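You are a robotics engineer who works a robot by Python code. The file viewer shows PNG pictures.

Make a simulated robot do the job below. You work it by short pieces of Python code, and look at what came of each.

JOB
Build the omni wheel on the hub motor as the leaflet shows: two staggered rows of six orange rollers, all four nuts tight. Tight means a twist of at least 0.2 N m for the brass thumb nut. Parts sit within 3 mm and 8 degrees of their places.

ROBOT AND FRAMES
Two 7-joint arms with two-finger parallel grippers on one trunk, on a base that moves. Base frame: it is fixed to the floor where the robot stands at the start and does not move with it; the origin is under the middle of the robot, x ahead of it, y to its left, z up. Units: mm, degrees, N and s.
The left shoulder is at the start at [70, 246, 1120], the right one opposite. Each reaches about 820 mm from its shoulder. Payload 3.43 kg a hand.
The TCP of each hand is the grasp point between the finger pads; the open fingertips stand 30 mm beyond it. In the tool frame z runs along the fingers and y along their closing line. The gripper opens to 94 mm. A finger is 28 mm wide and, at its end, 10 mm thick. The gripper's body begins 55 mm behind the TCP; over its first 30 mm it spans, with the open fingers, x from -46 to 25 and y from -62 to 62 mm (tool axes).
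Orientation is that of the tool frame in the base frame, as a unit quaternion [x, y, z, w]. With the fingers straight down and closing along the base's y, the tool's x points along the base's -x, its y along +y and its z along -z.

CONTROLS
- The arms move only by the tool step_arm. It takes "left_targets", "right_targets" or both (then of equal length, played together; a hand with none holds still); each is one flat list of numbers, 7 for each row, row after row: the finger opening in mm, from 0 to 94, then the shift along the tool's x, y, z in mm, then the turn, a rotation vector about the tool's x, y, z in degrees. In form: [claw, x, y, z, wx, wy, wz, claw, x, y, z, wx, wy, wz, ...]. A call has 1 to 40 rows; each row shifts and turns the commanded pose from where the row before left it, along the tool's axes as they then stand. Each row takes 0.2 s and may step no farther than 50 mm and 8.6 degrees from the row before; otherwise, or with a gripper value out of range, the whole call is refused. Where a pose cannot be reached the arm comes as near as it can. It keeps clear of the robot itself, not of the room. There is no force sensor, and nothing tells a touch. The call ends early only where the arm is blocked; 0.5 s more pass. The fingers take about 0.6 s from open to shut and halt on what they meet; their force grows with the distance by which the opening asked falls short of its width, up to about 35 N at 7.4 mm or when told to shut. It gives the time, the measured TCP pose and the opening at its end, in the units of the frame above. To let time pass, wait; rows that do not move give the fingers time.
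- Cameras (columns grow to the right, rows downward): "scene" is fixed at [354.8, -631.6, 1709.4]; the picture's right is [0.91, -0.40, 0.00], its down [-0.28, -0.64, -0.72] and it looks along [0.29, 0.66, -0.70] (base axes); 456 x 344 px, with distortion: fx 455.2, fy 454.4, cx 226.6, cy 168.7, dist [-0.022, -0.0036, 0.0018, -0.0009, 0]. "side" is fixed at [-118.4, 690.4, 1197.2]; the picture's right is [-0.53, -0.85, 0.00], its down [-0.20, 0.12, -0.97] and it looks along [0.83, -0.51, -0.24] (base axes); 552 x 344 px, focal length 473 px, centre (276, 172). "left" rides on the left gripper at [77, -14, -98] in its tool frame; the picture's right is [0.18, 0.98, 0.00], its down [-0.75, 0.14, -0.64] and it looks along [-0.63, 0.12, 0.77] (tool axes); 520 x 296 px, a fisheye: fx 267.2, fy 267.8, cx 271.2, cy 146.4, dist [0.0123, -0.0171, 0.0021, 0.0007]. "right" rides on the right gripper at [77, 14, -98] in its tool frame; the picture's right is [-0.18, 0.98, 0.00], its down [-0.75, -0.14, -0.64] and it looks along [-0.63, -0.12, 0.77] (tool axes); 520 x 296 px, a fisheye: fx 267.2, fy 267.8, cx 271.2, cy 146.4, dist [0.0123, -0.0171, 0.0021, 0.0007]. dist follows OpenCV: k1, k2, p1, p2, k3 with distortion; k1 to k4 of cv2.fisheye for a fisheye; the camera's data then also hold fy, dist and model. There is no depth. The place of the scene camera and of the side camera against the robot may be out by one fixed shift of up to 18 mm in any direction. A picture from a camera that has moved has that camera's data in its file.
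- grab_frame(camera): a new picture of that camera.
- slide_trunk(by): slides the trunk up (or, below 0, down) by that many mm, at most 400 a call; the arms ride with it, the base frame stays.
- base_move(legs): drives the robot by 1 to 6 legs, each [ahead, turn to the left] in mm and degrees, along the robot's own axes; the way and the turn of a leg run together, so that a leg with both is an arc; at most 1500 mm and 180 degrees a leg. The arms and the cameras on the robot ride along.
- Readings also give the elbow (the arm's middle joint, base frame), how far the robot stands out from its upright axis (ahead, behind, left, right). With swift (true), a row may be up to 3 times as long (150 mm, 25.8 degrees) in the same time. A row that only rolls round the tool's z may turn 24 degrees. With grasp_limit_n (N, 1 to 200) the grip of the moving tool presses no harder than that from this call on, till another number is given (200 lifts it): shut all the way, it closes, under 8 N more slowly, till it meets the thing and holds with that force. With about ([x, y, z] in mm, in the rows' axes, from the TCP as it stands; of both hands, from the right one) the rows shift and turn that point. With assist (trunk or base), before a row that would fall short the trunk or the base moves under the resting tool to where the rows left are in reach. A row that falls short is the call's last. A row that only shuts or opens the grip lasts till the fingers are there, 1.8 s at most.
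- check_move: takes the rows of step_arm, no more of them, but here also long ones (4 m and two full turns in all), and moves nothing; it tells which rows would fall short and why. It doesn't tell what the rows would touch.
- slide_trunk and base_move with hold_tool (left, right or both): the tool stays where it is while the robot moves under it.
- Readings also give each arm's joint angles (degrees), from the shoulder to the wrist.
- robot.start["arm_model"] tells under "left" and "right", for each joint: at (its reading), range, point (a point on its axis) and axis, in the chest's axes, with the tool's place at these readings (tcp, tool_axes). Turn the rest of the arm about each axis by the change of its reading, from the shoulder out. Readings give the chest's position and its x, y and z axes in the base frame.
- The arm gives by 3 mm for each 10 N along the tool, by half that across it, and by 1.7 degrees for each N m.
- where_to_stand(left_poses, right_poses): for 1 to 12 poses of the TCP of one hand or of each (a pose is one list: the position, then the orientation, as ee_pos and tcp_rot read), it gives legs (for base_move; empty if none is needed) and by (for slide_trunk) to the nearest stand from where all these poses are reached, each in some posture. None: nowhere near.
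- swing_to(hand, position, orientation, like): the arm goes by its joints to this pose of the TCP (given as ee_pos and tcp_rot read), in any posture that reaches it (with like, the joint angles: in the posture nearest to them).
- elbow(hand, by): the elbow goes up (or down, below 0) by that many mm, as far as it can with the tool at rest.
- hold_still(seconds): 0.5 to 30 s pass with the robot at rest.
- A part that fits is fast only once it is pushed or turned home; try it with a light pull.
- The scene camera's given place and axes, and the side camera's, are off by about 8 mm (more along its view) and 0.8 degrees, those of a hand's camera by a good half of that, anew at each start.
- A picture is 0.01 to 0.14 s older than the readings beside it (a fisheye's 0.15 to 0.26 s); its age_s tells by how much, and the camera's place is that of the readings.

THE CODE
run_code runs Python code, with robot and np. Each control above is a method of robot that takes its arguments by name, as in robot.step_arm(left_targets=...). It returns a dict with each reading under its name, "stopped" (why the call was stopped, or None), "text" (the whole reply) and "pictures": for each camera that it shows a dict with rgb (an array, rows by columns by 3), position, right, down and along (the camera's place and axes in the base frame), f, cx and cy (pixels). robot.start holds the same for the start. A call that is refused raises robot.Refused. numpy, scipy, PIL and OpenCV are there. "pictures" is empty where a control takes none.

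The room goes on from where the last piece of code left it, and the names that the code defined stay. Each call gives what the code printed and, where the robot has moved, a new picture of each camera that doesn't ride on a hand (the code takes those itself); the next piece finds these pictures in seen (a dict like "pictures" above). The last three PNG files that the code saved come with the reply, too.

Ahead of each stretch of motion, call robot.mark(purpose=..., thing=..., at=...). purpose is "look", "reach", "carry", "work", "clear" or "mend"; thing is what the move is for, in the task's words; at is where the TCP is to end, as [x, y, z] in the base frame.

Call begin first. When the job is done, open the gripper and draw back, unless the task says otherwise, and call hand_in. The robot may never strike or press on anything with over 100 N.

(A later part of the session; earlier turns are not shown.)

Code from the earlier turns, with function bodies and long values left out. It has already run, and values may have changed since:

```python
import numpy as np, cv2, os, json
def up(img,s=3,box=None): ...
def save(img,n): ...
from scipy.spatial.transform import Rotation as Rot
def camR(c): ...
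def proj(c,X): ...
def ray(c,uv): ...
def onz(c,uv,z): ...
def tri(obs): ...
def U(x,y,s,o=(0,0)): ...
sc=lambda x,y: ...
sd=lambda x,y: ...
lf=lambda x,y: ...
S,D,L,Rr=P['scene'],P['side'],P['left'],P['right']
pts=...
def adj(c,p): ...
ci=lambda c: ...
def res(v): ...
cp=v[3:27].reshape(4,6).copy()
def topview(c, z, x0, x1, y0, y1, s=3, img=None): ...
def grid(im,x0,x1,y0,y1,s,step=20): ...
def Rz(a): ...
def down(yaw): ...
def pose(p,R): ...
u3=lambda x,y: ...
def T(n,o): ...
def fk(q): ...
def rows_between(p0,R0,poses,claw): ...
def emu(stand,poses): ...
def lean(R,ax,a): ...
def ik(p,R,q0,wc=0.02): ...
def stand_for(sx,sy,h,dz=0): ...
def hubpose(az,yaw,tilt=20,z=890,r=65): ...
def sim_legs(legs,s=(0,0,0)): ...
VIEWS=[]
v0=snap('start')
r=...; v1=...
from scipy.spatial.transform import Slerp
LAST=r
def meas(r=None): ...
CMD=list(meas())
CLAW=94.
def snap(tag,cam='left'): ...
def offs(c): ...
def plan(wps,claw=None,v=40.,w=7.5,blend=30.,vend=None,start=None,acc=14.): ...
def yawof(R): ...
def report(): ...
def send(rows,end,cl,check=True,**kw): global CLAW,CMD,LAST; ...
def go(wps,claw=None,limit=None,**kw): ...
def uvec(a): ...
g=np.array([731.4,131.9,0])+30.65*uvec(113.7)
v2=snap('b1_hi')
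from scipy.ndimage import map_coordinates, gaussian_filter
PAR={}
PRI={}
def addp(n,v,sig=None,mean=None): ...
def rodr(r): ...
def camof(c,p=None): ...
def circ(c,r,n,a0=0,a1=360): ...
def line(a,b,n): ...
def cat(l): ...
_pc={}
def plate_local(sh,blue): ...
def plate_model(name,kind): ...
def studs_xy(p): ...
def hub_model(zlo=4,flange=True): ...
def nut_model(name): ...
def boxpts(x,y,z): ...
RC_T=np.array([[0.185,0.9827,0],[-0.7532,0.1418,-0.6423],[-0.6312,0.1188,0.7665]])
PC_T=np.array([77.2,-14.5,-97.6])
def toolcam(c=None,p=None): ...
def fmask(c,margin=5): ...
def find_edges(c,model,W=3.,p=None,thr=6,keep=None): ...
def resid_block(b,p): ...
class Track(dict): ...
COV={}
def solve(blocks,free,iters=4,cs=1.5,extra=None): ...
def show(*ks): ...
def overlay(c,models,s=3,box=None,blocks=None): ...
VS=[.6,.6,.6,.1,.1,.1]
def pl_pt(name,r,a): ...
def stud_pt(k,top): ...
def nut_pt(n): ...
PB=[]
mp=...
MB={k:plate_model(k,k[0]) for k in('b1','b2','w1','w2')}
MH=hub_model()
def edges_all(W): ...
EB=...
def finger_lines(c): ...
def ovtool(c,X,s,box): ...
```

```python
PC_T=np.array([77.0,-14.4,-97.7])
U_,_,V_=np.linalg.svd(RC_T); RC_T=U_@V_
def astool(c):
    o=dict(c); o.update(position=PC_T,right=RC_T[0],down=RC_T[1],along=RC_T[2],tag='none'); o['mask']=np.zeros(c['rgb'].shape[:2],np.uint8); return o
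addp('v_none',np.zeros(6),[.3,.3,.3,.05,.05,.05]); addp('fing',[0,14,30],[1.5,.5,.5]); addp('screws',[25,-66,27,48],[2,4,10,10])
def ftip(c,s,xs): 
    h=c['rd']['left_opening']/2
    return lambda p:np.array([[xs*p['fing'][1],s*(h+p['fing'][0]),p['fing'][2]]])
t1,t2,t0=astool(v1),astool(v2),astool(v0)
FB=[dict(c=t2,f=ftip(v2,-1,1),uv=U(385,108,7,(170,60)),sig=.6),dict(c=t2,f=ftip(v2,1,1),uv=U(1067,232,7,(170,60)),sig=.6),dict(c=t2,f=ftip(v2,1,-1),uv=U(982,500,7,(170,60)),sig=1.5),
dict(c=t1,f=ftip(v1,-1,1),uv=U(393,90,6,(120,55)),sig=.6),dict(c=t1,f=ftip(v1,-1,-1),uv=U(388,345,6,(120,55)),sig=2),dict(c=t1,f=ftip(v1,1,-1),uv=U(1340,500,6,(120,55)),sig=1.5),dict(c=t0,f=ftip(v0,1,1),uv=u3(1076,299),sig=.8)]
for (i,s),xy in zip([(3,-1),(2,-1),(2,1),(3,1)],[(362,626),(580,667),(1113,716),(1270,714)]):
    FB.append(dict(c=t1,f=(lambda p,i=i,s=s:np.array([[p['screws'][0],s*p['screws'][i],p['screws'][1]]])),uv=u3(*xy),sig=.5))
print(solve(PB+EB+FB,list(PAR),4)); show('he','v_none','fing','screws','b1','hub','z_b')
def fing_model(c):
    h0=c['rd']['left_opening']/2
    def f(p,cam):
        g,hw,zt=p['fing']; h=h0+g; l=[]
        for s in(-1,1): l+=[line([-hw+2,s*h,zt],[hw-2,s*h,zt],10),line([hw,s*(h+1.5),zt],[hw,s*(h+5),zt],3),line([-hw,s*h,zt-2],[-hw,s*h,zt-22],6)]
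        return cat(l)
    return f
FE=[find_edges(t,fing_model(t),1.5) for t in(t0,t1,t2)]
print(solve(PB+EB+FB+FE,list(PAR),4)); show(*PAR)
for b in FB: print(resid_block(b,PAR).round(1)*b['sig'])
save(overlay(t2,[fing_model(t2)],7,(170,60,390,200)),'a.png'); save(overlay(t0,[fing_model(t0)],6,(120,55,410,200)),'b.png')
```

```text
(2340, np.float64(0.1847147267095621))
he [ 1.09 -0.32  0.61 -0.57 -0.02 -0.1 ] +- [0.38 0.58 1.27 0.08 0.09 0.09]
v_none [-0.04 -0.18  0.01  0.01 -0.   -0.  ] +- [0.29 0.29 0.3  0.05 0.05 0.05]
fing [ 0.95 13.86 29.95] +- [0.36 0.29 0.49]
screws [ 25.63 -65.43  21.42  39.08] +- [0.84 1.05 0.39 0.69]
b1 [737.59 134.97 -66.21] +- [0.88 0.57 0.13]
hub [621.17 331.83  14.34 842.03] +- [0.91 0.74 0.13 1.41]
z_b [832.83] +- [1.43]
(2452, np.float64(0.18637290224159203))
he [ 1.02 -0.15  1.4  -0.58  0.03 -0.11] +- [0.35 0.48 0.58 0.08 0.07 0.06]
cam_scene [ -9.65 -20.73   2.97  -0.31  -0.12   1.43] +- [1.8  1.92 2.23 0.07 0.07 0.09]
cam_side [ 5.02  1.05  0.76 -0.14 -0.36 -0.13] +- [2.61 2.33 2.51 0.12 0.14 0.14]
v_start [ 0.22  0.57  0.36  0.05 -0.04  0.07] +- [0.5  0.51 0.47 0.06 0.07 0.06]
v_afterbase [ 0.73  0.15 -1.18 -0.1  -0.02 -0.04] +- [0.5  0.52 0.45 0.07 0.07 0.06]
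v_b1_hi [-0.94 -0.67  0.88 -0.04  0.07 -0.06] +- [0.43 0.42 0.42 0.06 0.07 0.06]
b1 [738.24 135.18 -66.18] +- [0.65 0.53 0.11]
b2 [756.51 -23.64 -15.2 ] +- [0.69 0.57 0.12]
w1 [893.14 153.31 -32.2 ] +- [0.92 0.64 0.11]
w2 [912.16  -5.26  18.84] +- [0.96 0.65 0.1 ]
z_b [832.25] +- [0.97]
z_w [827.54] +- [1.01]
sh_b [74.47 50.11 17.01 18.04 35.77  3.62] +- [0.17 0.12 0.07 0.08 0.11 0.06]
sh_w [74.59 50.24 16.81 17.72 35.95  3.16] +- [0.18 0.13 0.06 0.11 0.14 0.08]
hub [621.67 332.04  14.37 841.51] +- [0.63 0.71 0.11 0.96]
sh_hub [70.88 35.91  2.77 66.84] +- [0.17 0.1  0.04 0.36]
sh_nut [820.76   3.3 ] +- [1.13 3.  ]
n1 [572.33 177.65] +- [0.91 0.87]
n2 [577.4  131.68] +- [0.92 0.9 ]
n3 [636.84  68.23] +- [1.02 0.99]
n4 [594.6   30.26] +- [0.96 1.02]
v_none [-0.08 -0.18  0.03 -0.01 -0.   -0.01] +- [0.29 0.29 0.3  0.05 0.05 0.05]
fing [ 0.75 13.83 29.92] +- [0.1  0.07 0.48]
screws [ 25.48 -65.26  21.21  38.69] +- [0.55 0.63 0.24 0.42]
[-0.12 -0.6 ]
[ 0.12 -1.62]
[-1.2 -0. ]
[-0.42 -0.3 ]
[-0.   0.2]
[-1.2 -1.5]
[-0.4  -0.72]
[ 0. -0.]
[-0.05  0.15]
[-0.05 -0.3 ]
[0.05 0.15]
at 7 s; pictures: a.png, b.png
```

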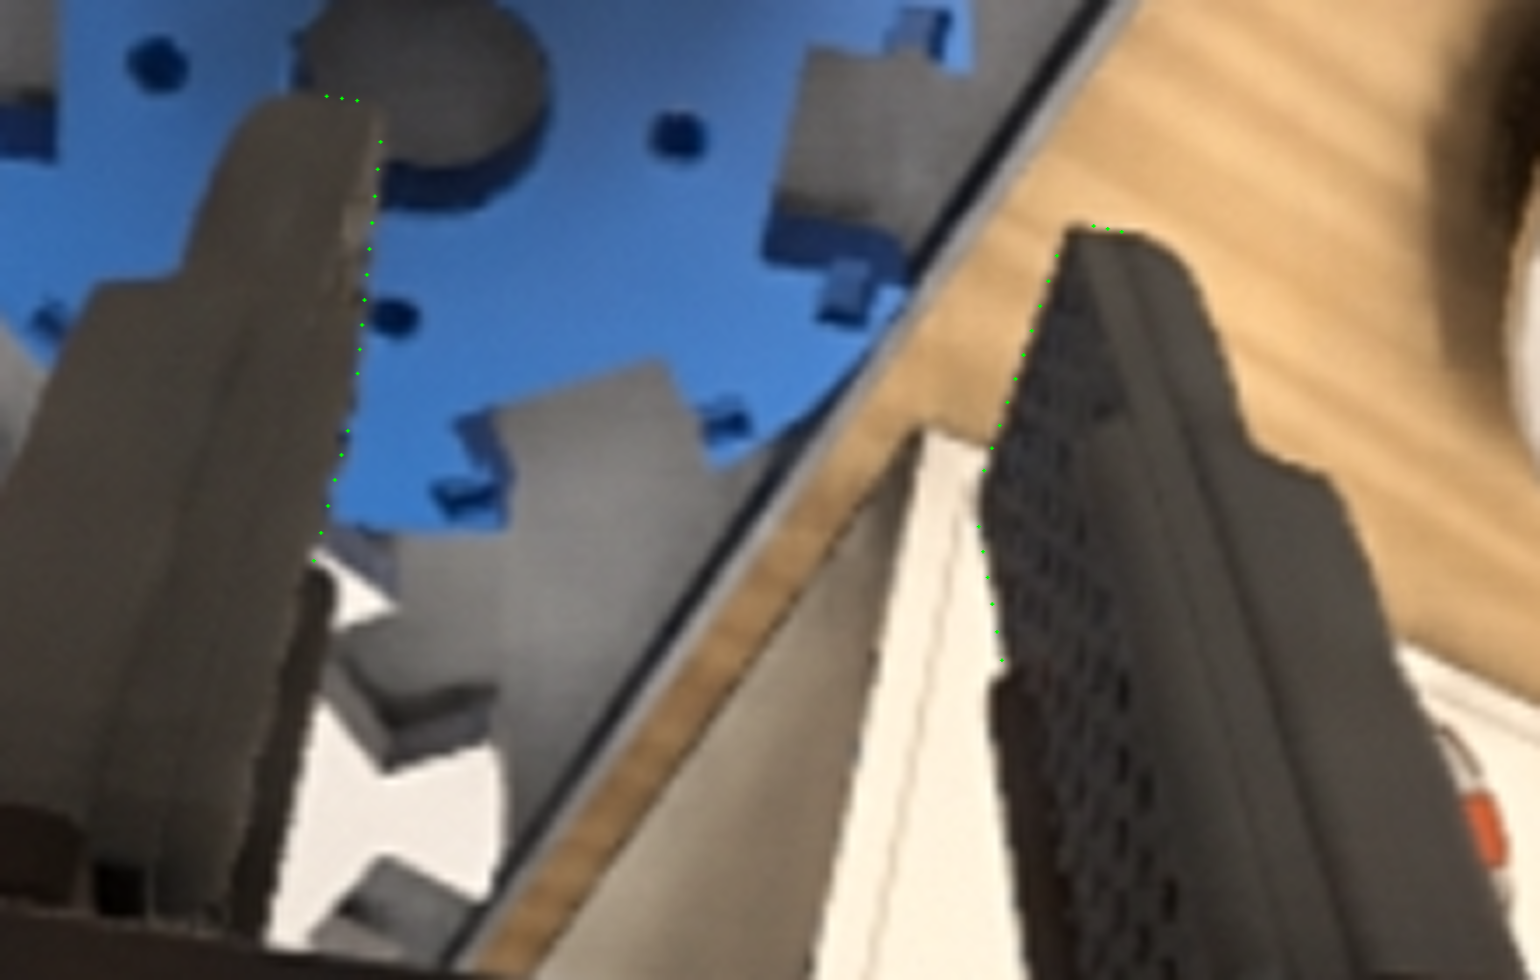

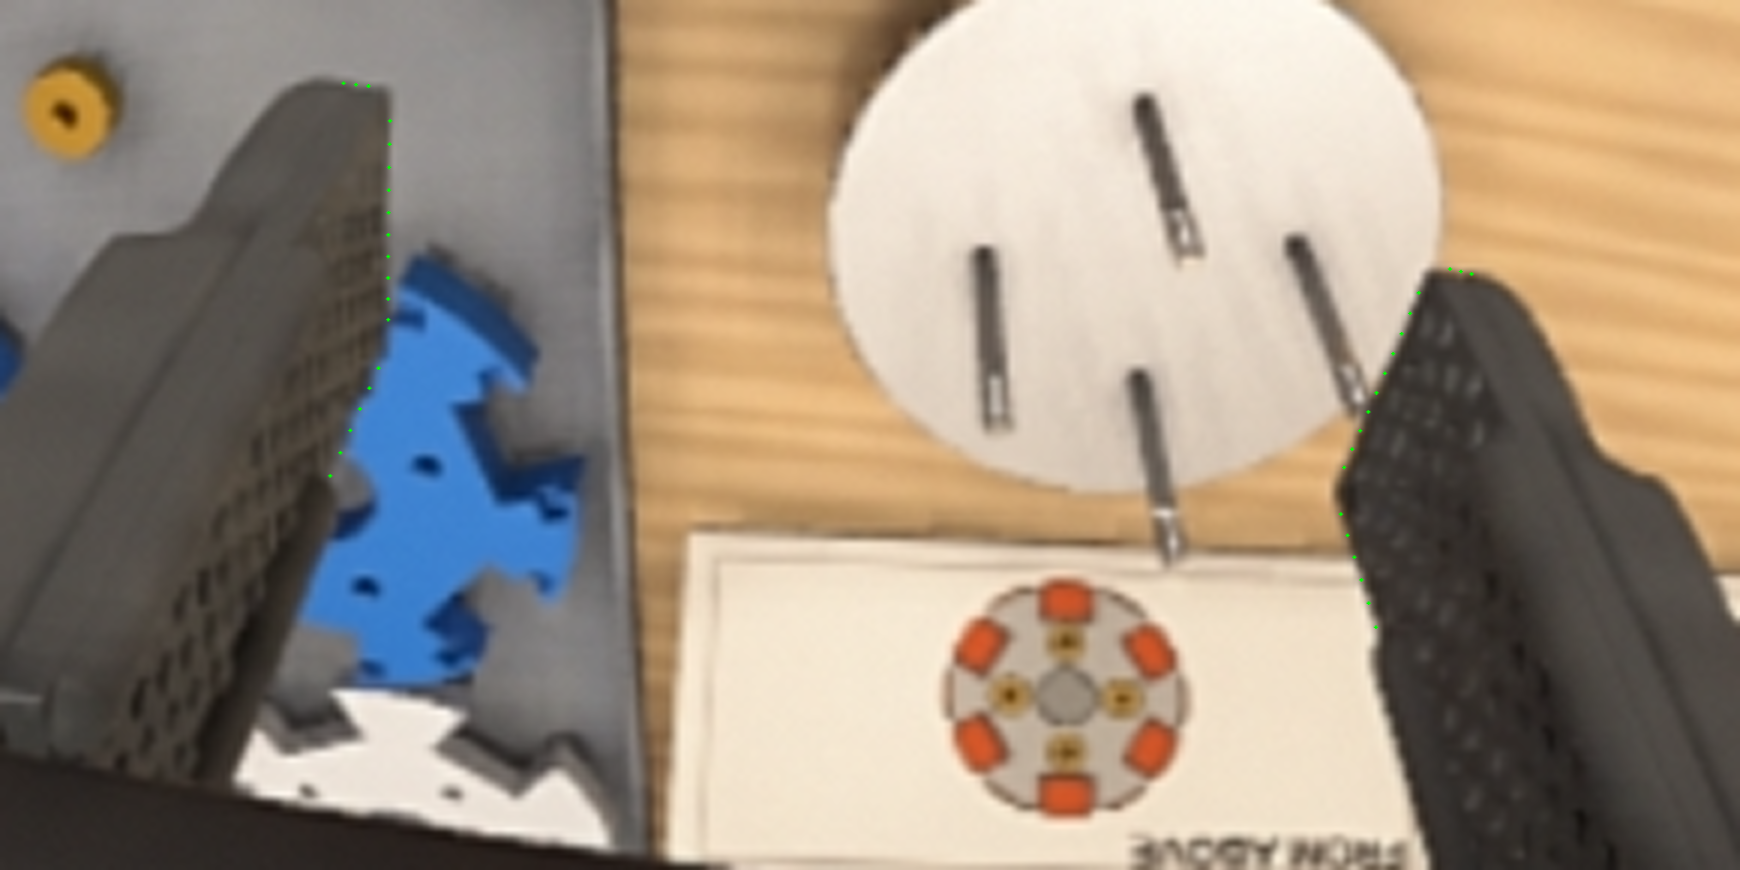

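```python
def tcp_of(c):
    cam=camof(c); tc=toolcam(); Rw=camR(cam).T@camR(tc); return cam['position']-Rw@tc['position'],Rot.from_matrix(Rw)
def cmp(c):
    p,R=tcp_of(c); print(c['tag'],'visual-cmd',(p-c['cmd'][0]).round(2),(R*c['cmd'][1].inv()).as_rotvec(degrees=True).round(2),'visual-reading',(p-meas(c['rd'])[0]).round(2))
cmp(v2)
b=PAR['b1']; yawg=b[2]+90; g=np.array([b[0],b[1],0])+30.7*uvec(b[2]+180)
go([(g+[0,0,905],down(yawg)),(g+[0,0,876],down(yawg))],v=30)
v3=snap('b1_lo'); addp('v_b1_lo',np.zeros(6),VS)
PRI.update({k:(PRI[k][0],np.array([.8,.8,.8,.1,.1,.1])) for k in PRI if k.startswith('v_') and k!='v_none'}); VS=[.8,.8,.8,.1,.1,.1]
def fitview(c,models,Ws=(4,2,1.5),free=()):
    for W in Ws:
        B=[find_edges(c,m,W) for m in models]; s=solve(B,['v_'+c['tag']]+list(free),3)
    return B,s
B3,s=fitview(v3,[MB['b1'],MB['b2'],MB['w1'],MB['w2'],MH]); print(s); show('v_b1_lo'); cmp(v3)
print(solve(PB+EB+FB+FE+B3,list(PAR),3)); show('he','b1','hub','z_b','sh_b','sh_hub'); cmp(v2); cmp(v3)
save(overlay(v3,[MB['b1'],MH]),'a.png')
```

```text
b1_hi visual-cmd [-1.08  0.89  0.27] [-0.01  0.2  -0.02] visual-reading [-1.    0.36 -0.63]
t 8.9 tcp [722.9 163.3 876. ] err [-2.9  0.   0. ] rot err [-0.05  0.22 -0.16] yaw 23.7 open 51.3 q [151.2, 24.7, -30.7, 110.7, 2.2, -37.8, 26.2] chest z 1120.6 stopped None
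(366, np.float64(0.36590868963672474))
v_b1_lo [ 0.43 -0.33  1.78  0.02  0.11 -0.  ] +- [0.08 0.1  0.08 0.03 0.03 0.01]
b1_lo visual-cmd [-1.65 -0.98  1.19] [-0.02  0.35 -0.23] visual-reading [ 1.29 -1.01  1.19]
(2818, np.float64(0.19529018244714014))
he [ 0.83  0.05  1.43 -0.51  0.07 -0.1 ] +- [0.35 0.47 0.58 0.07 0.07 0.06]
b1 [738.19 135.28 -66.17] +- [0.64 0.54 0.1 ]
hub [621.52 332.37  14.41 840.81] +- [0.63 0.75 0.11 0.93]
z_b [831.54] +- [0.95]
sh_b [74.53 50.1  17.06 18.14 35.84  3.61] +- [0.17 0.12 0.06 0.07 0.1  0.05]
sh_hub [70.98 35.98  2.79 66.97] +- [0.18 0.1  0.03 0.36]
b1_hi visual-cmd [-1.14  0.95 -0.16] [-0.01  0.16 -0.03] visual-reading [-1.06  0.42 -1.06]
b1_lo visual-cmd [-1.75 -0.89  0.61] [-0.03  0.31 -0.24] visual-reading [ 1.19 -0.92  0.61]
at 9 s; pictures: scene, side, a.png
```

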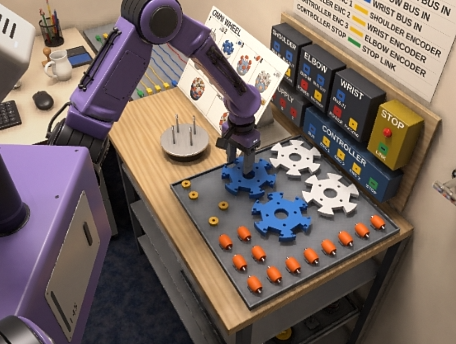

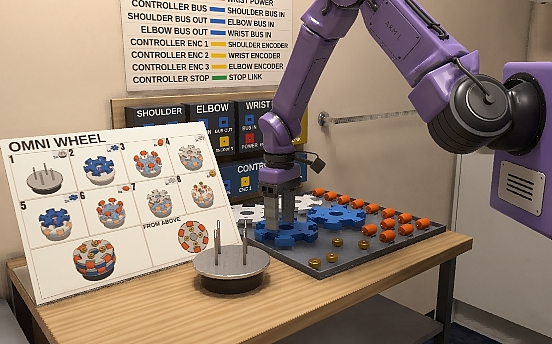

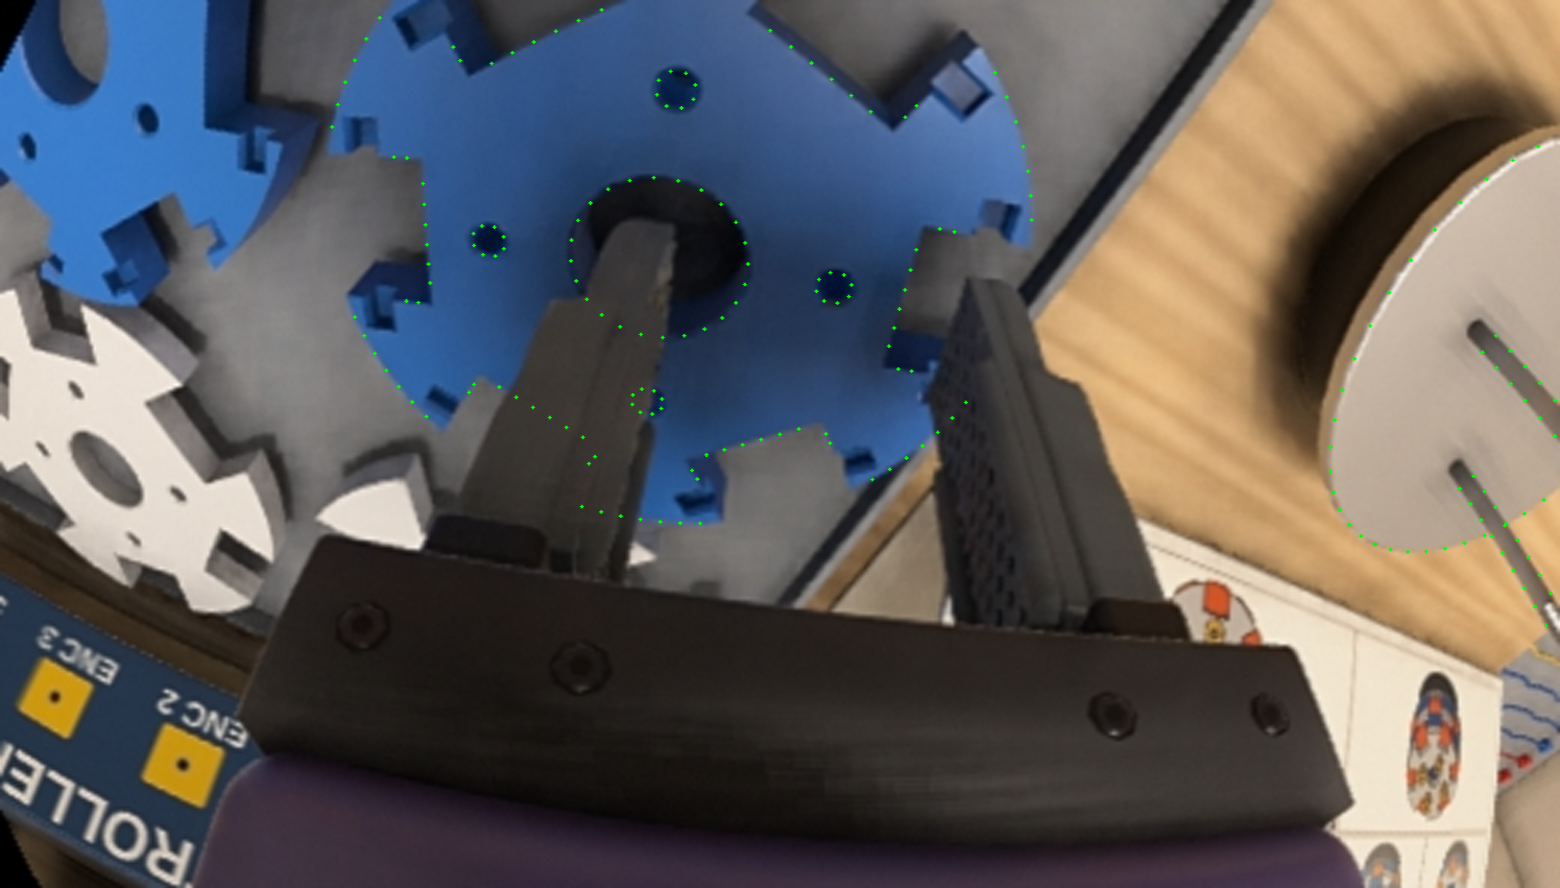

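```python
def localview(c,ctr,ang,z,xr,yr,s):
    cam=camof(c); xs=np.arange(xr[0],xr[1],1/s); ys=np.arange(yr[1],yr[0],-1/s); XX,YY=np.meshgrid(xs,ys)
    Pw=np.array([ctr[0],ctr[1],z])+XX.reshape(-1,1)*uvec(ang)+YY.reshape(-1,1)*uvec(ang+90)
    uv=proj(cam,Pw).astype(np.float32).reshape(*XX.shape,2); im=cv2.remap(c['rgb'],uv[...,0],uv[...,1],cv2.INTER_CUBIC)
    for x in range(int(np.ceil(xr[0]/5)*5),int(xr[1]),5):
        k=int((x-xr[0])*s); cv2.line(im,(k,0),(k,8),(255,255,0),1); cv2.putText(im,str(x),(k-8,20),0,.4,(255,255,0),1)
    for y in range(int(np.ceil(yr[0]/5)*5),int(yr[1]),5):
        k=int((yr[1]-y)*s); cv2.line(im,(0,k),(8,k),(255,255,0),1); cv2.putText(im,str(y),(10,k+4),0,.4,(255,255,0),1)
    return im
b=PAR['b1']; zb=PAR['z_b'][0]
ims=[localview(v3,b,b[2]+a,zb,(45,80),(-30,30),13) for a in(0,240,300)]
save(np.hstack(ims),'a.png')
def lower_model(name,kind,t):
    def f(p,cam):
        X,Tn=MB[name](p,cam); return X-[0,0,t],Tn
    return f
# score thickness by edge strength on the walls that face the camera
def wall_score(c,name,t):
    cam=camof(c); X,Tn=MB[name](PAR,cam); q=PAR[name]; ctr=np.array([q[0],q[1],X[0,2]])
    def inside(Y):
        l=(Y-ctr)@rodr([0,0,q[2]]); r=np.hypot(l[:,0],l[:,1]); ins=(r<74.5)&(r>18)
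        for k in range(6): ins&=~((l@uvec(60*k)>50)&(np.abs(l@uvec(60*k+90))<17))
        return ins
    Xl=X-[0,0,t]; vis=np.hypot(*(X-ctr)[:,:2].T); vis=(vis<20)|(vis>45)
    d=cam['position']-Xl; d=d/d[:,2:]
    for u in np.linspace(.15,1,8): vis&=~inside(Xl+d*t*u)
    uv=proj(cam,Xl); tt=proj(cam,Xl+.2*Tn)-uv; tt/=np.linalg.norm(tt,axis=1,keepdims=True); n=np.stack([-tt[:,1],tt[:,0]],1)
    ii=uv.round().astype(int); vis&=(ii[:,0]>2)&(ii[:,0]<c['rgb'].shape[1]-3)&(ii[:,1]>2)&(ii[:,1]<c['rgb'].shape[0]-3); ii[~vis]=0; vis&=c['mask'][ii[:,1],ii[:,0]]==0
    vis&=np.abs(((uv-proj(cam,X))*n).sum(1))/t>.25
    im=c['rgb'].astype(float); f=lambda G:np.stack([map_coordinates(im[...,k],[G[:,1],G[:,0]],order=1) for k in range(3)],-1)
    return np.linalg.norm(f(uv+.5*n)-f(uv-.5*n),axis=1)[vis]
for names_,ts in((('b1','b2'),np.arange(12,25,1.)),(('w1','w2'),np.arange(7,19,1.))):
    print([(t,round(np.concatenate([wall_score(c,n,t) for c in(v0,v1,v2,v3) for n in names_]).mean(),1)) for t in ts.tolist()])
save(up(v3['rgb'],12,(0,80,150,210)),'b.png')
```

```text
[(12.0, np.float64(8.2)), (13.0, np.float64(10.7)), (14.0, np.float64(15.1)), (15.0, np.float64(20.0)), (16.0, np.float64(20.0)), (17.0, np.float64(16.4)), (18.0, np.float64(12.7)), (19.0, np.float64(11.0)), (20.0, np.float64(10.5)), (21.0, np.float64(11.8)), (22.0, np.float64(13.4)), (23.0, np.float64(14.9)), (24.0, np.float64(15.1))]
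[(7.0, np.float64(9.7)), (8.0, np.float64(15.0)), (9.0, np.float64(24.7)), (10.0, np.float64(34.6)), (11.0, np.float64(37.0)), (12.0, np.float64(27.4)), (13.0, np.float64(15.7)), (14.0, np.float64(9.9)), (15.0, np.float64(13.2)), (16.0, np.float64(18.3)), (17.0, np.float64(23.3)), (18.0, np.float64(27.5))]
at 9 s; pictures: a.png, b.png
```

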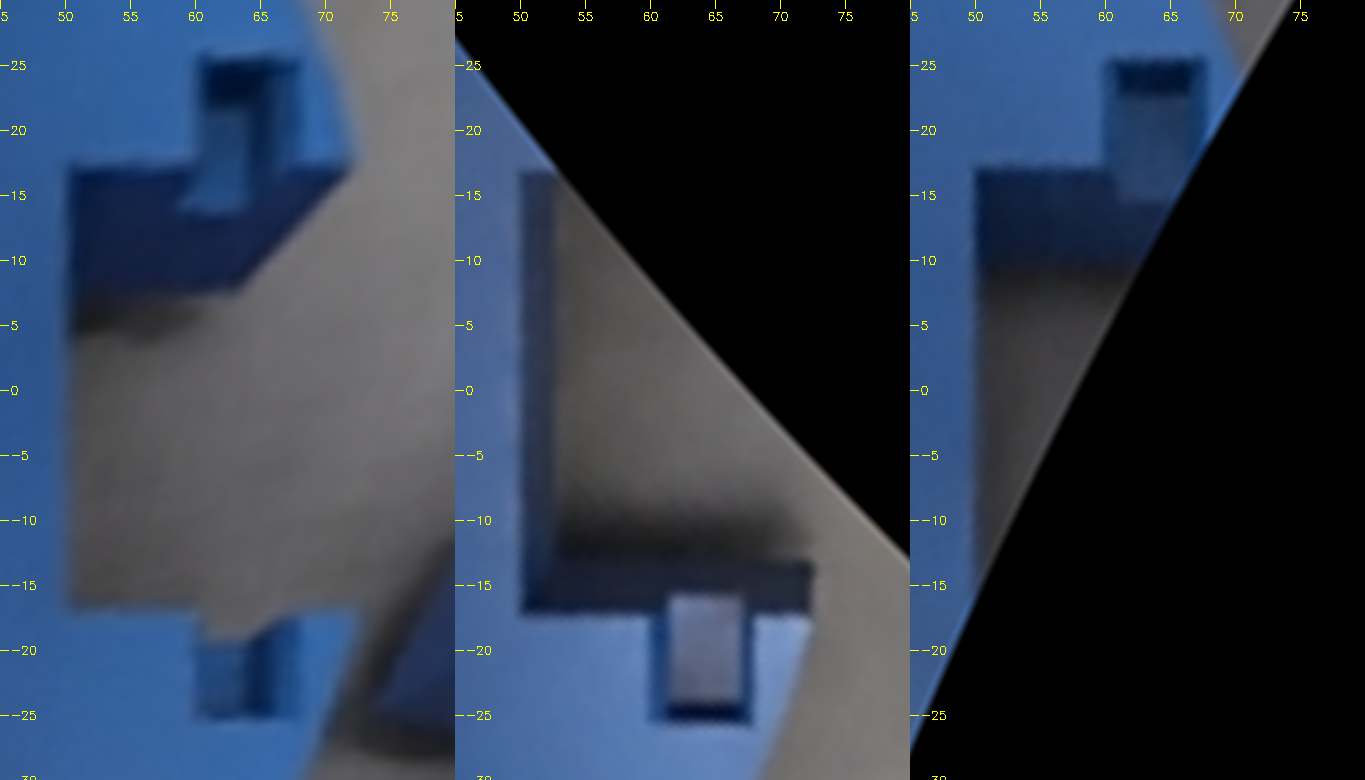

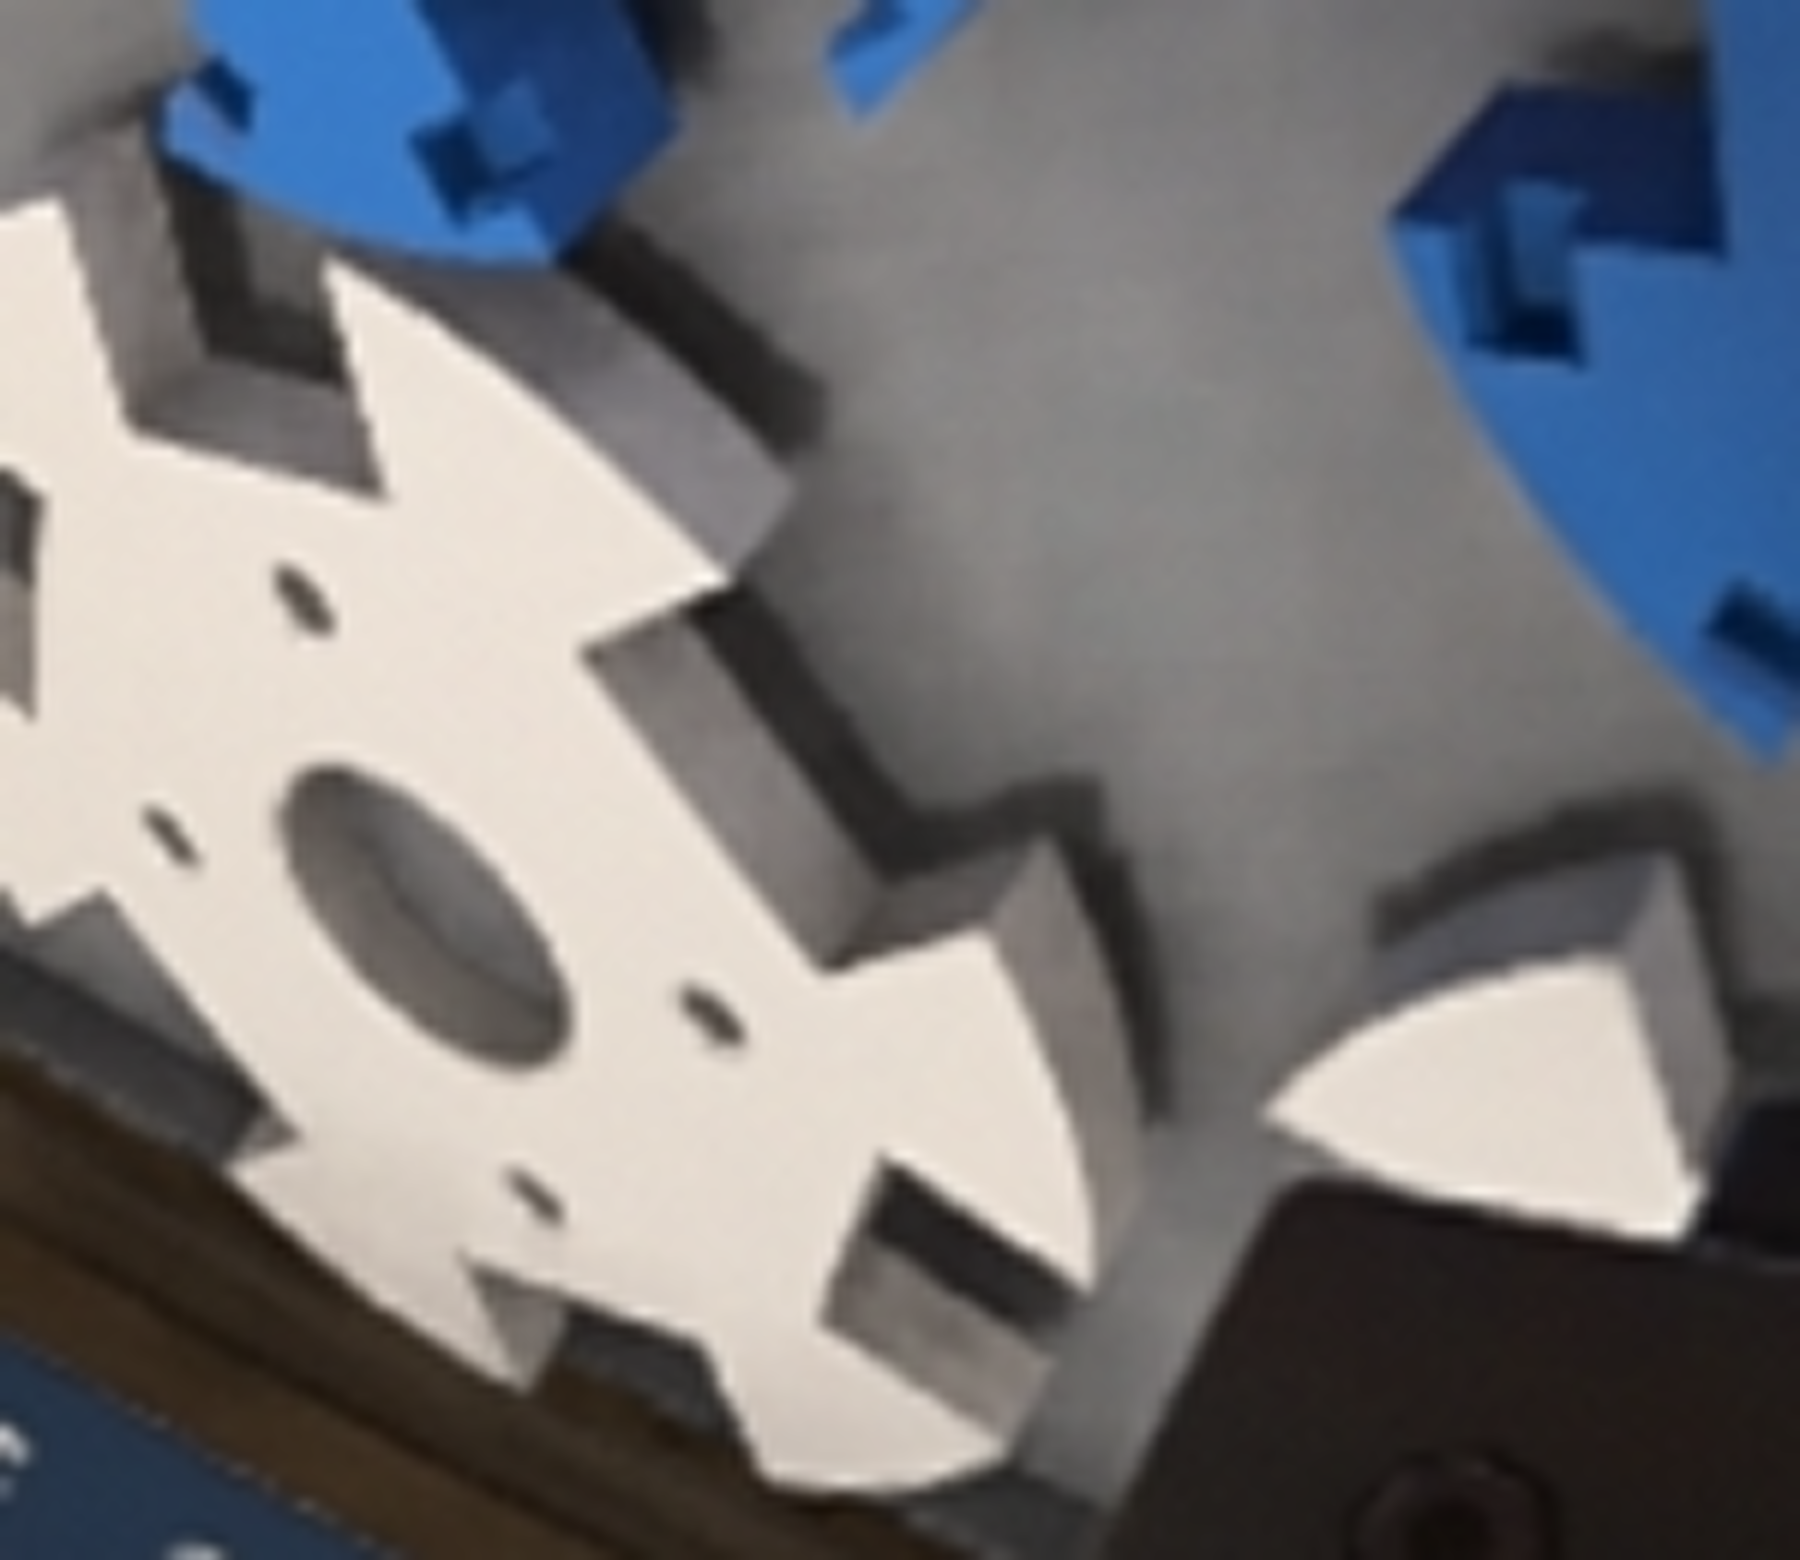

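```python
BIAS=[np.zeros(3),Rot.identity()]
def anchor(c):
    p,R=tcp_of(c); BIAS[0]=p-c['cmd'][0]; BIAS[1]=R*c['cmd'][1].inv()
def bc(p,R,*cl): return (np.array(p,float)-BIAS[0],BIAS[1].inv()*R)+tuple(cl)
def grip(cl,limit=None,n=1):
    send([[cl,0,0,0,0,0,0]]*n,CMD,cl,check=False,**({'grasp_limit_n':limit} if limit else {}))
anchor(v3)
b=PAR['b1']; yawg=b[2]+90; g=np.array([b[0],b[1],0])+30.7*uvec(b[2]+180); zb=PAR['z_b'][0]
go([bc(g+[0,0,zb+36],down(yawg)),bc(g+[0,0,zb+17],down(yawg))],v=10,blend=3)
grip(20)
v4=snap('b1_grip'); addp('v_b1_grip',np.zeros(6),VS)
B4,s=fitview(v4,[MB['b1'],MB['b2'],MB['w1'],MB['w2'],MH]); print(s); cmp(v4)
save(overlay(v4,[MB['b1'],MB['b2'],MH]),'a.png')
```

```text
t 9.8 tcp [726.7 163.4 849. ] err [-0.8 -0.8  1.1] rot err [-0.09  0.06  0.17] yaw 24.2 open 51.3 q [146.7, 27.0, -29.1, 109.1, 1.5, -33.8, 25.2] chest z 1120.6 stopped None
t 10.4 tcp [726.3 163.7 848.7] err [-1.2 -0.5  0.8] rot err [-0.09  0.06  0.17] yaw 24.2 open 38.3 q [146.6, 27.0, -29.1, 109.1, 1.5, -33.7, 25.2] chest z 1120.6 stopped None
(271, np.float64(0.3973569877860771))
b1_grip visual-cmd [-1.68 -0.55  0.22] [-0.39  0.15 -0.07] visual-reading [-0.44  0.   -0.55]
at 10 s; pictures: scene, side, a.png
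```

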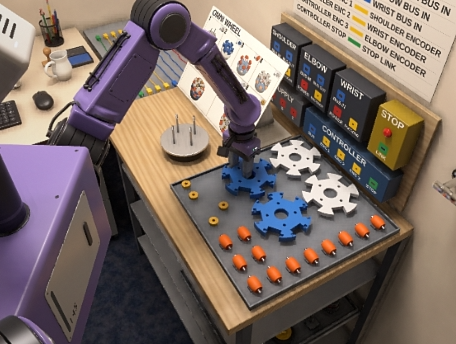

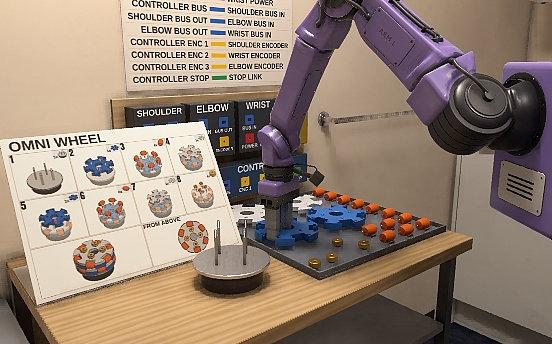

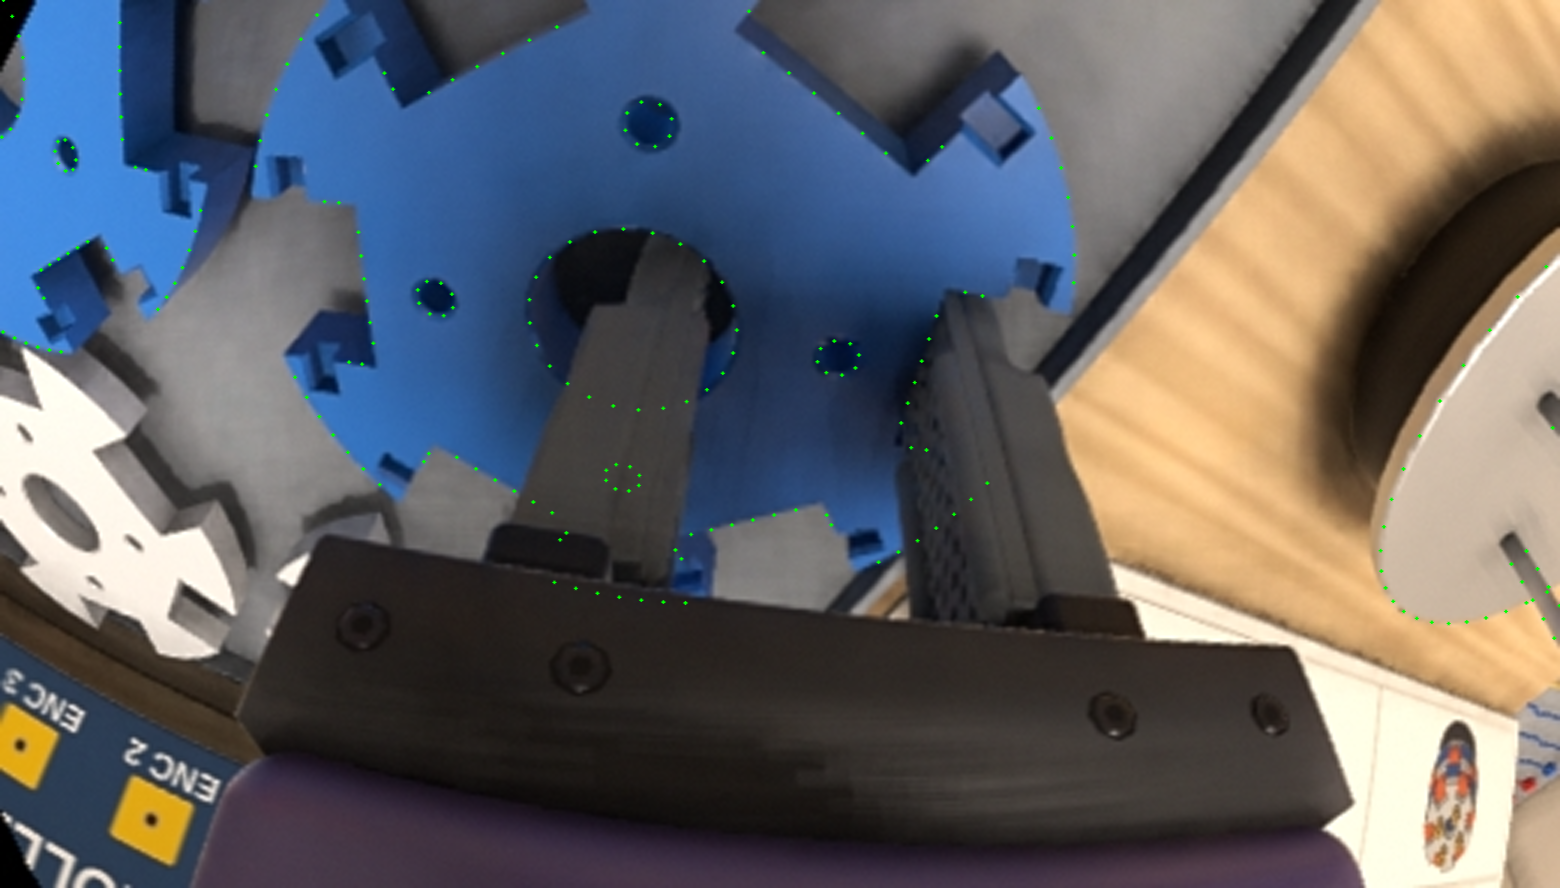

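```python
h=PAR['hub']; yh=h[2]; gt=np.array([h[0],h[1],0])+30.7*uvec(yh+90)
robot.mark(purpose='carry',thing='first blue plate',at=[gt[0],gt[1],h[3]+32.5])
p,R=CMD
go([(p+[0,0,70],R),bc(gt-160*uvec(yh+90)+[0,0,950],down(yh))],v=35)
v5=snap('b1_side'); addp('v_b1_side',np.zeros(6),VS)
def held_model(name,kind):
    def f(p,cam):
        X,Tn=plate_local(p['sh_'+kind],kind=='b'); q=p[name]; M=rodr([q[3],q[4],0])@rodr([0,0,q[5]])@np.diag([-1,1,-1.])
        return X@M.T+q[:3],Tn@M.T
    return f
def tview(c):
    o=astool(c); o['mask']=fmask(c,3); return o
def fitheld(c,name,kind,init,Ws=(4,2,1.5)):
    addp(name,init,[5,5,5,2,2,5]); t=tview(c); m=held_model(name,kind)
    for W in Ws:
        B=find_edges(t,m,W); s=solve([B],[name],3)
    print('held',s); show(name); return B
def maskheld(c,name,th):
    m=fmask(c); q=PAR[name]; tc=toolcam(); M=rodr([q[3],q[4],0])@rodr([0,0,q[5]])@np.diag([-1,1,-1.]); mm=np.zeros_like(m)
    o=[]
    for k in range(6):
        one=np.r_[[[50,-17,0],[50,0,0],[50,17,0],[72.5,17,0]],circ([0,0,0],74.6,6,14,46)[0],[74.6*uvec(46.8)]]; o.append(one@rodr([0,0,60*k]).T)
    o=np.concatenate(o)
    for dz in np.linspace(0,th,6): cv2.fillPoly(mm,[proj(tc,(o-[0,0,dz])@M.T+q[:3]).round().astype(np.int32)],1)
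    c['mask']=m|cv2.dilate(mm,np.ones((7,7),np.uint8))
HB5=fitheld(v5,'h_b1','b',[0,-30.7,17,0,0,90])
maskheld(v5,'h_b1',15.5)
B5,s=fitview(v5,[MB['b2'],MB['w1'],MB['w2'],MH]); print(s); cmp(v5)
im=overlay(v5,[MB['b2'],MB['w1'],MB['w2'],MH]); im2=overlay(astool(v5),[held_model('h_b1','b')]); save(np.where((im2[...,1:2]>250)&(im2[...,:1]<30),im2,im),'a.png')
```

```text
t 12.3 tcp [655.3 206.7 949.7] err [-0.2 -1.3  0.3] rot err [ 0.04 -0.26  0.41] yaw 15.1 open 37.9 q [170.0, 15.6, -45.6, 123.9, 5.8, -43.7, 8.0] chest z 1120.4 stopped None
held (90, np.float64(0.37825956796752147))
h_b1 [ 1.300e-01 -3.090e+01  1.697e+01  7.000e-02  2.300e-01  9.010e+01] +- [0.05 0.05 0.09 0.1  0.11 0.07]
(411, np.float64(0.2105513657488973))
b1_side visual-cmd [ 3.47 -3.29 -0.97] [ 0.08 -0.05  0.56] visual-reading [ 3.62 -1.96 -1.29]
at 12 s; pictures: scene, side, a.png
```

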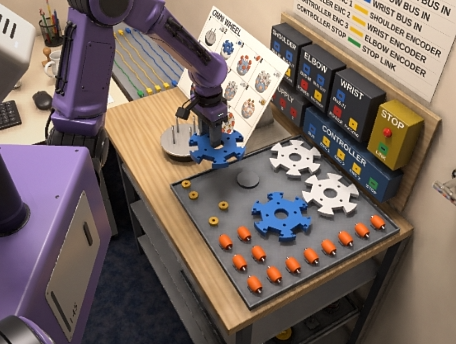

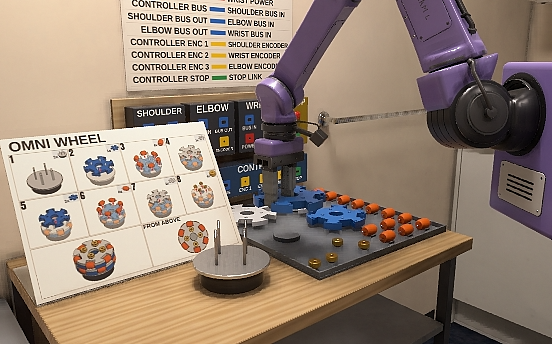

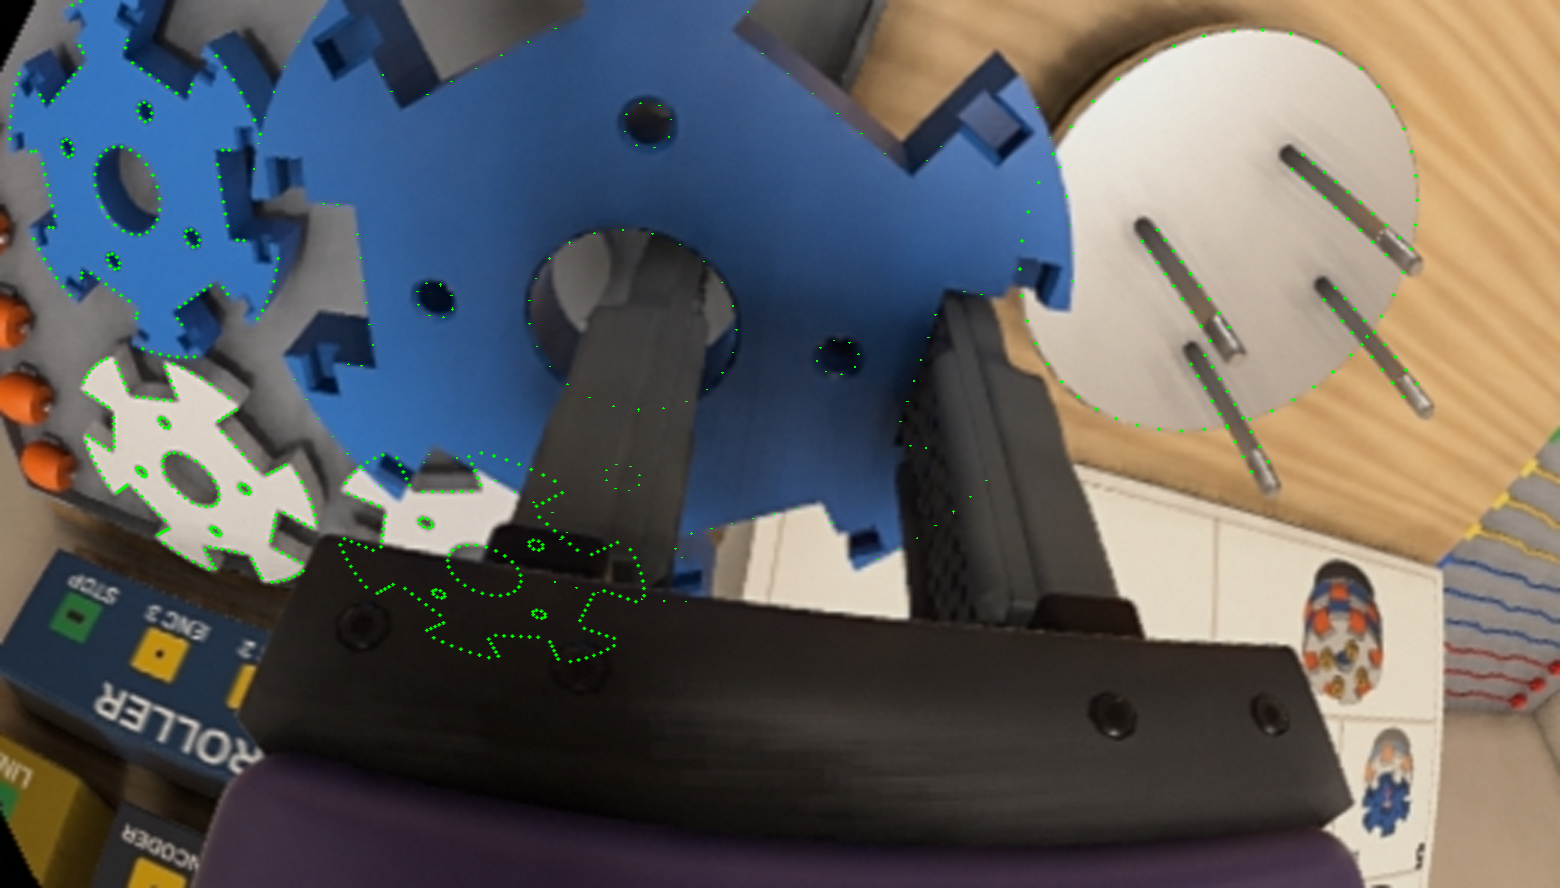

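```python
np.set_printoptions(suppress=True,linewidth=200)
show('v_b1_side','v_b1_grip'); print(offs(v5),offs(v4),offs(v3))
B4=[find_edges(v4,m,1.5) for m in (MB['b2'],MB['w1'],MB['w2'],MH,MB['b1'])]
ALL=PB+EB+FB+FE+B3+B4+B5+[HB5]
print(solve(ALL,list(PAR),4)); show(*PAR)
for c in(v2,v3,v4,v5): cmp(c)
```

```text
v_b1_side [ 4.26 -2.54 -1.73  0.07  0.13  0.36] +- [0.11 0.2  0.12 0.03 0.03 0.01]
v_b1_grip [-1.3  -0.75 -0.78 -0.12  0.09 -0.14] +- [0.07 0.1  0.08 0.03 0.03 0.02]
(array([ 77.05, -14.14, -98.35]), [[0.1815, 0.9834, -0.0001], [-0.7548, 0.1392, -0.6411], [-0.6304, 0.1165, 0.7674]]) (array([ 75.57, -13.47, -98.23]), [[0.1836, 0.983, 0.0024], [-0.7542, 0.1424, -0.641], [-0.6304, 0.1159, 0.7676]]) (array([ 76.25, -15.6 , -97.22]), [[0.184, 0.9829, -0.0004], [-0.7536, 0.1409, -0.6421], [-0.6312, 0.1185, 0.7666]])
(3591, np.float64(0.20766652029219268))
he [ 0.69  0.16  1.47 -0.46  0.14 -0.11] +- [0.34 0.46 0.57 0.05 0.06 0.06]
cam_scene [ -9.83 -22.5    3.88  -0.28  -0.1    1.47] +- [1.79 1.95 2.19 0.07 0.06 0.09]
cam_side [ 2.71  2.75  1.47 -0.13 -0.34 -0.11] +- [2.58 2.27 2.49 0.12 0.14 0.14]
v_start [-0.59  1.55  1.02  0.02 -0.06  0.04] +- [0.55 0.54 0.53 0.06 0.07 0.05]
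v_afterbase [ 0.75  0.23 -1.44 -0.13 -0.05 -0.05] +- [0.55 0.6  0.5  0.06 0.07 0.05]
v_b1_hi [-1.64 -0.05  0.86 -0.02 -0.01 -0.09] +- [0.36 0.37 0.35 0.05 0.05 0.04]
b1 [737.89 135.88 -66.14] +- [0.57 0.48 0.09]
b2 [756.34 -23.28 -15.2 ] +- [0.62 0.56 0.1 ]
w1 [893.18 154.25 -32.15] +- [0.81 0.57 0.11]
w2 [912.26  -4.73  18.85] +- [0.86 0.62 0.09]
z_b [831.59] +- [0.85]
z_w [826.79] +- [0.86]
sh_b [74.7  50.16 17.14 18.13 35.9   3.51] +- [0.16 0.11 0.05 0.05 0.09 0.03]
sh_w [74.68 50.28 16.89 17.74 36.14  3.22] +- [0.17 0.12 0.05 0.08 0.11 0.06]
hub [620.97 333.2   14.42 841.09] +- [0.55 0.65 0.1  0.84]
sh_hub [71.   36.01  2.81 67.02] +- [0.16 0.09 0.03 0.36]
sh_nut [820.23   3.3 ] +- [1.04 3.  ]
n1 [571.63 178.36] +- [0.89 0.85]
n2 [576.73 132.26] +- [0.89 0.88]
n3 [636.32  68.71] +- [0.99 0.98]
n4 [594.03  30.58] +- [0.95 1.02]
v_none [-0.06 -0.14  0.02 -0.01 -0.    0.01] +- [0.29 0.29 0.3  0.05 0.05 0.05]
fing [ 0.75 13.82 29.91] +- [0.1  0.07 0.48]
screws [ 24.82 -65.02  21.41  39.03] +- [0.5  0.61 0.22 0.38]
v_b1_lo [-0.31  0.39  1.51  0.03  0.03 -0.03] +- [0.37 0.36 0.38 0.05 0.05 0.04]
v_b1_grip [-1.82 -0.25 -0.51 -0.09  0.04 -0.16] +- [0.37 0.37 0.41 0.05 0.05 0.04]
v_b1_side [ 3.64 -1.78 -1.32  0.06  0.08  0.32] +- [0.36 0.4  0.35 0.05 0.05 0.04]
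h_b1 [ -0.05 -30.95  17.26   0.04   0.24  90.05] +- [0.26 0.07 0.62 0.12 0.13 0.09]
b1_hi visual-cmd [-1.59  1.48  0.35] [ 0.01  0.12 -0.04] visual-reading [-1.51  0.94 -0.55]
b1_lo visual-cmd [-2.2  -0.31  1.01] [-0.01  0.28 -0.25] visual-reading [ 0.73 -0.34  1.01]
b1_grip visual-cmd [-2.14  0.01  0.56] [-0.36  0.1  -0.07] visual-reading [-0.91  0.56 -0.21]
b1_side visual-cmd [ 2.92 -2.56 -0.52] [ 0.06 -0.1   0.53] visual-reading [ 3.07 -1.24 -0.84]
at 12 s; pictures: none, as the robot has not moved
```

```python
v6=snap('b1_side2'); addp('v_b1_side2',np.zeros(6),VS); print(v6['age_s'],v6['position']-v5['position'])
maskheld(v6,'h_b1',15.5)
B6,s=fitview(v6,[MB['b2'],MB['w1'],MB['w2'],MH],Ws=(5,3,1.5)); print(s); show('v_b1_side2'); cmp(v6)
print(np.abs(v6['rgb'].astype(float)-v5['rgb']).mean())
```

```text
0.237 [0. 0. 0.]
(411, np.float64(0.1978444163034148))
v_b1_side2 [ 3.62 -1.76 -1.37  0.06  0.08  0.32] +- [0.11 0.2  0.12 0.03 0.03 0.01]
b1_side2 visual-cmd [ 2.92 -2.56 -0.57] [ 0.06 -0.1   0.53] visual-reading [ 3.07 -1.23 -0.88]
5.260713357588358
at 12 s; pictures: none, as the robot has not moved
```

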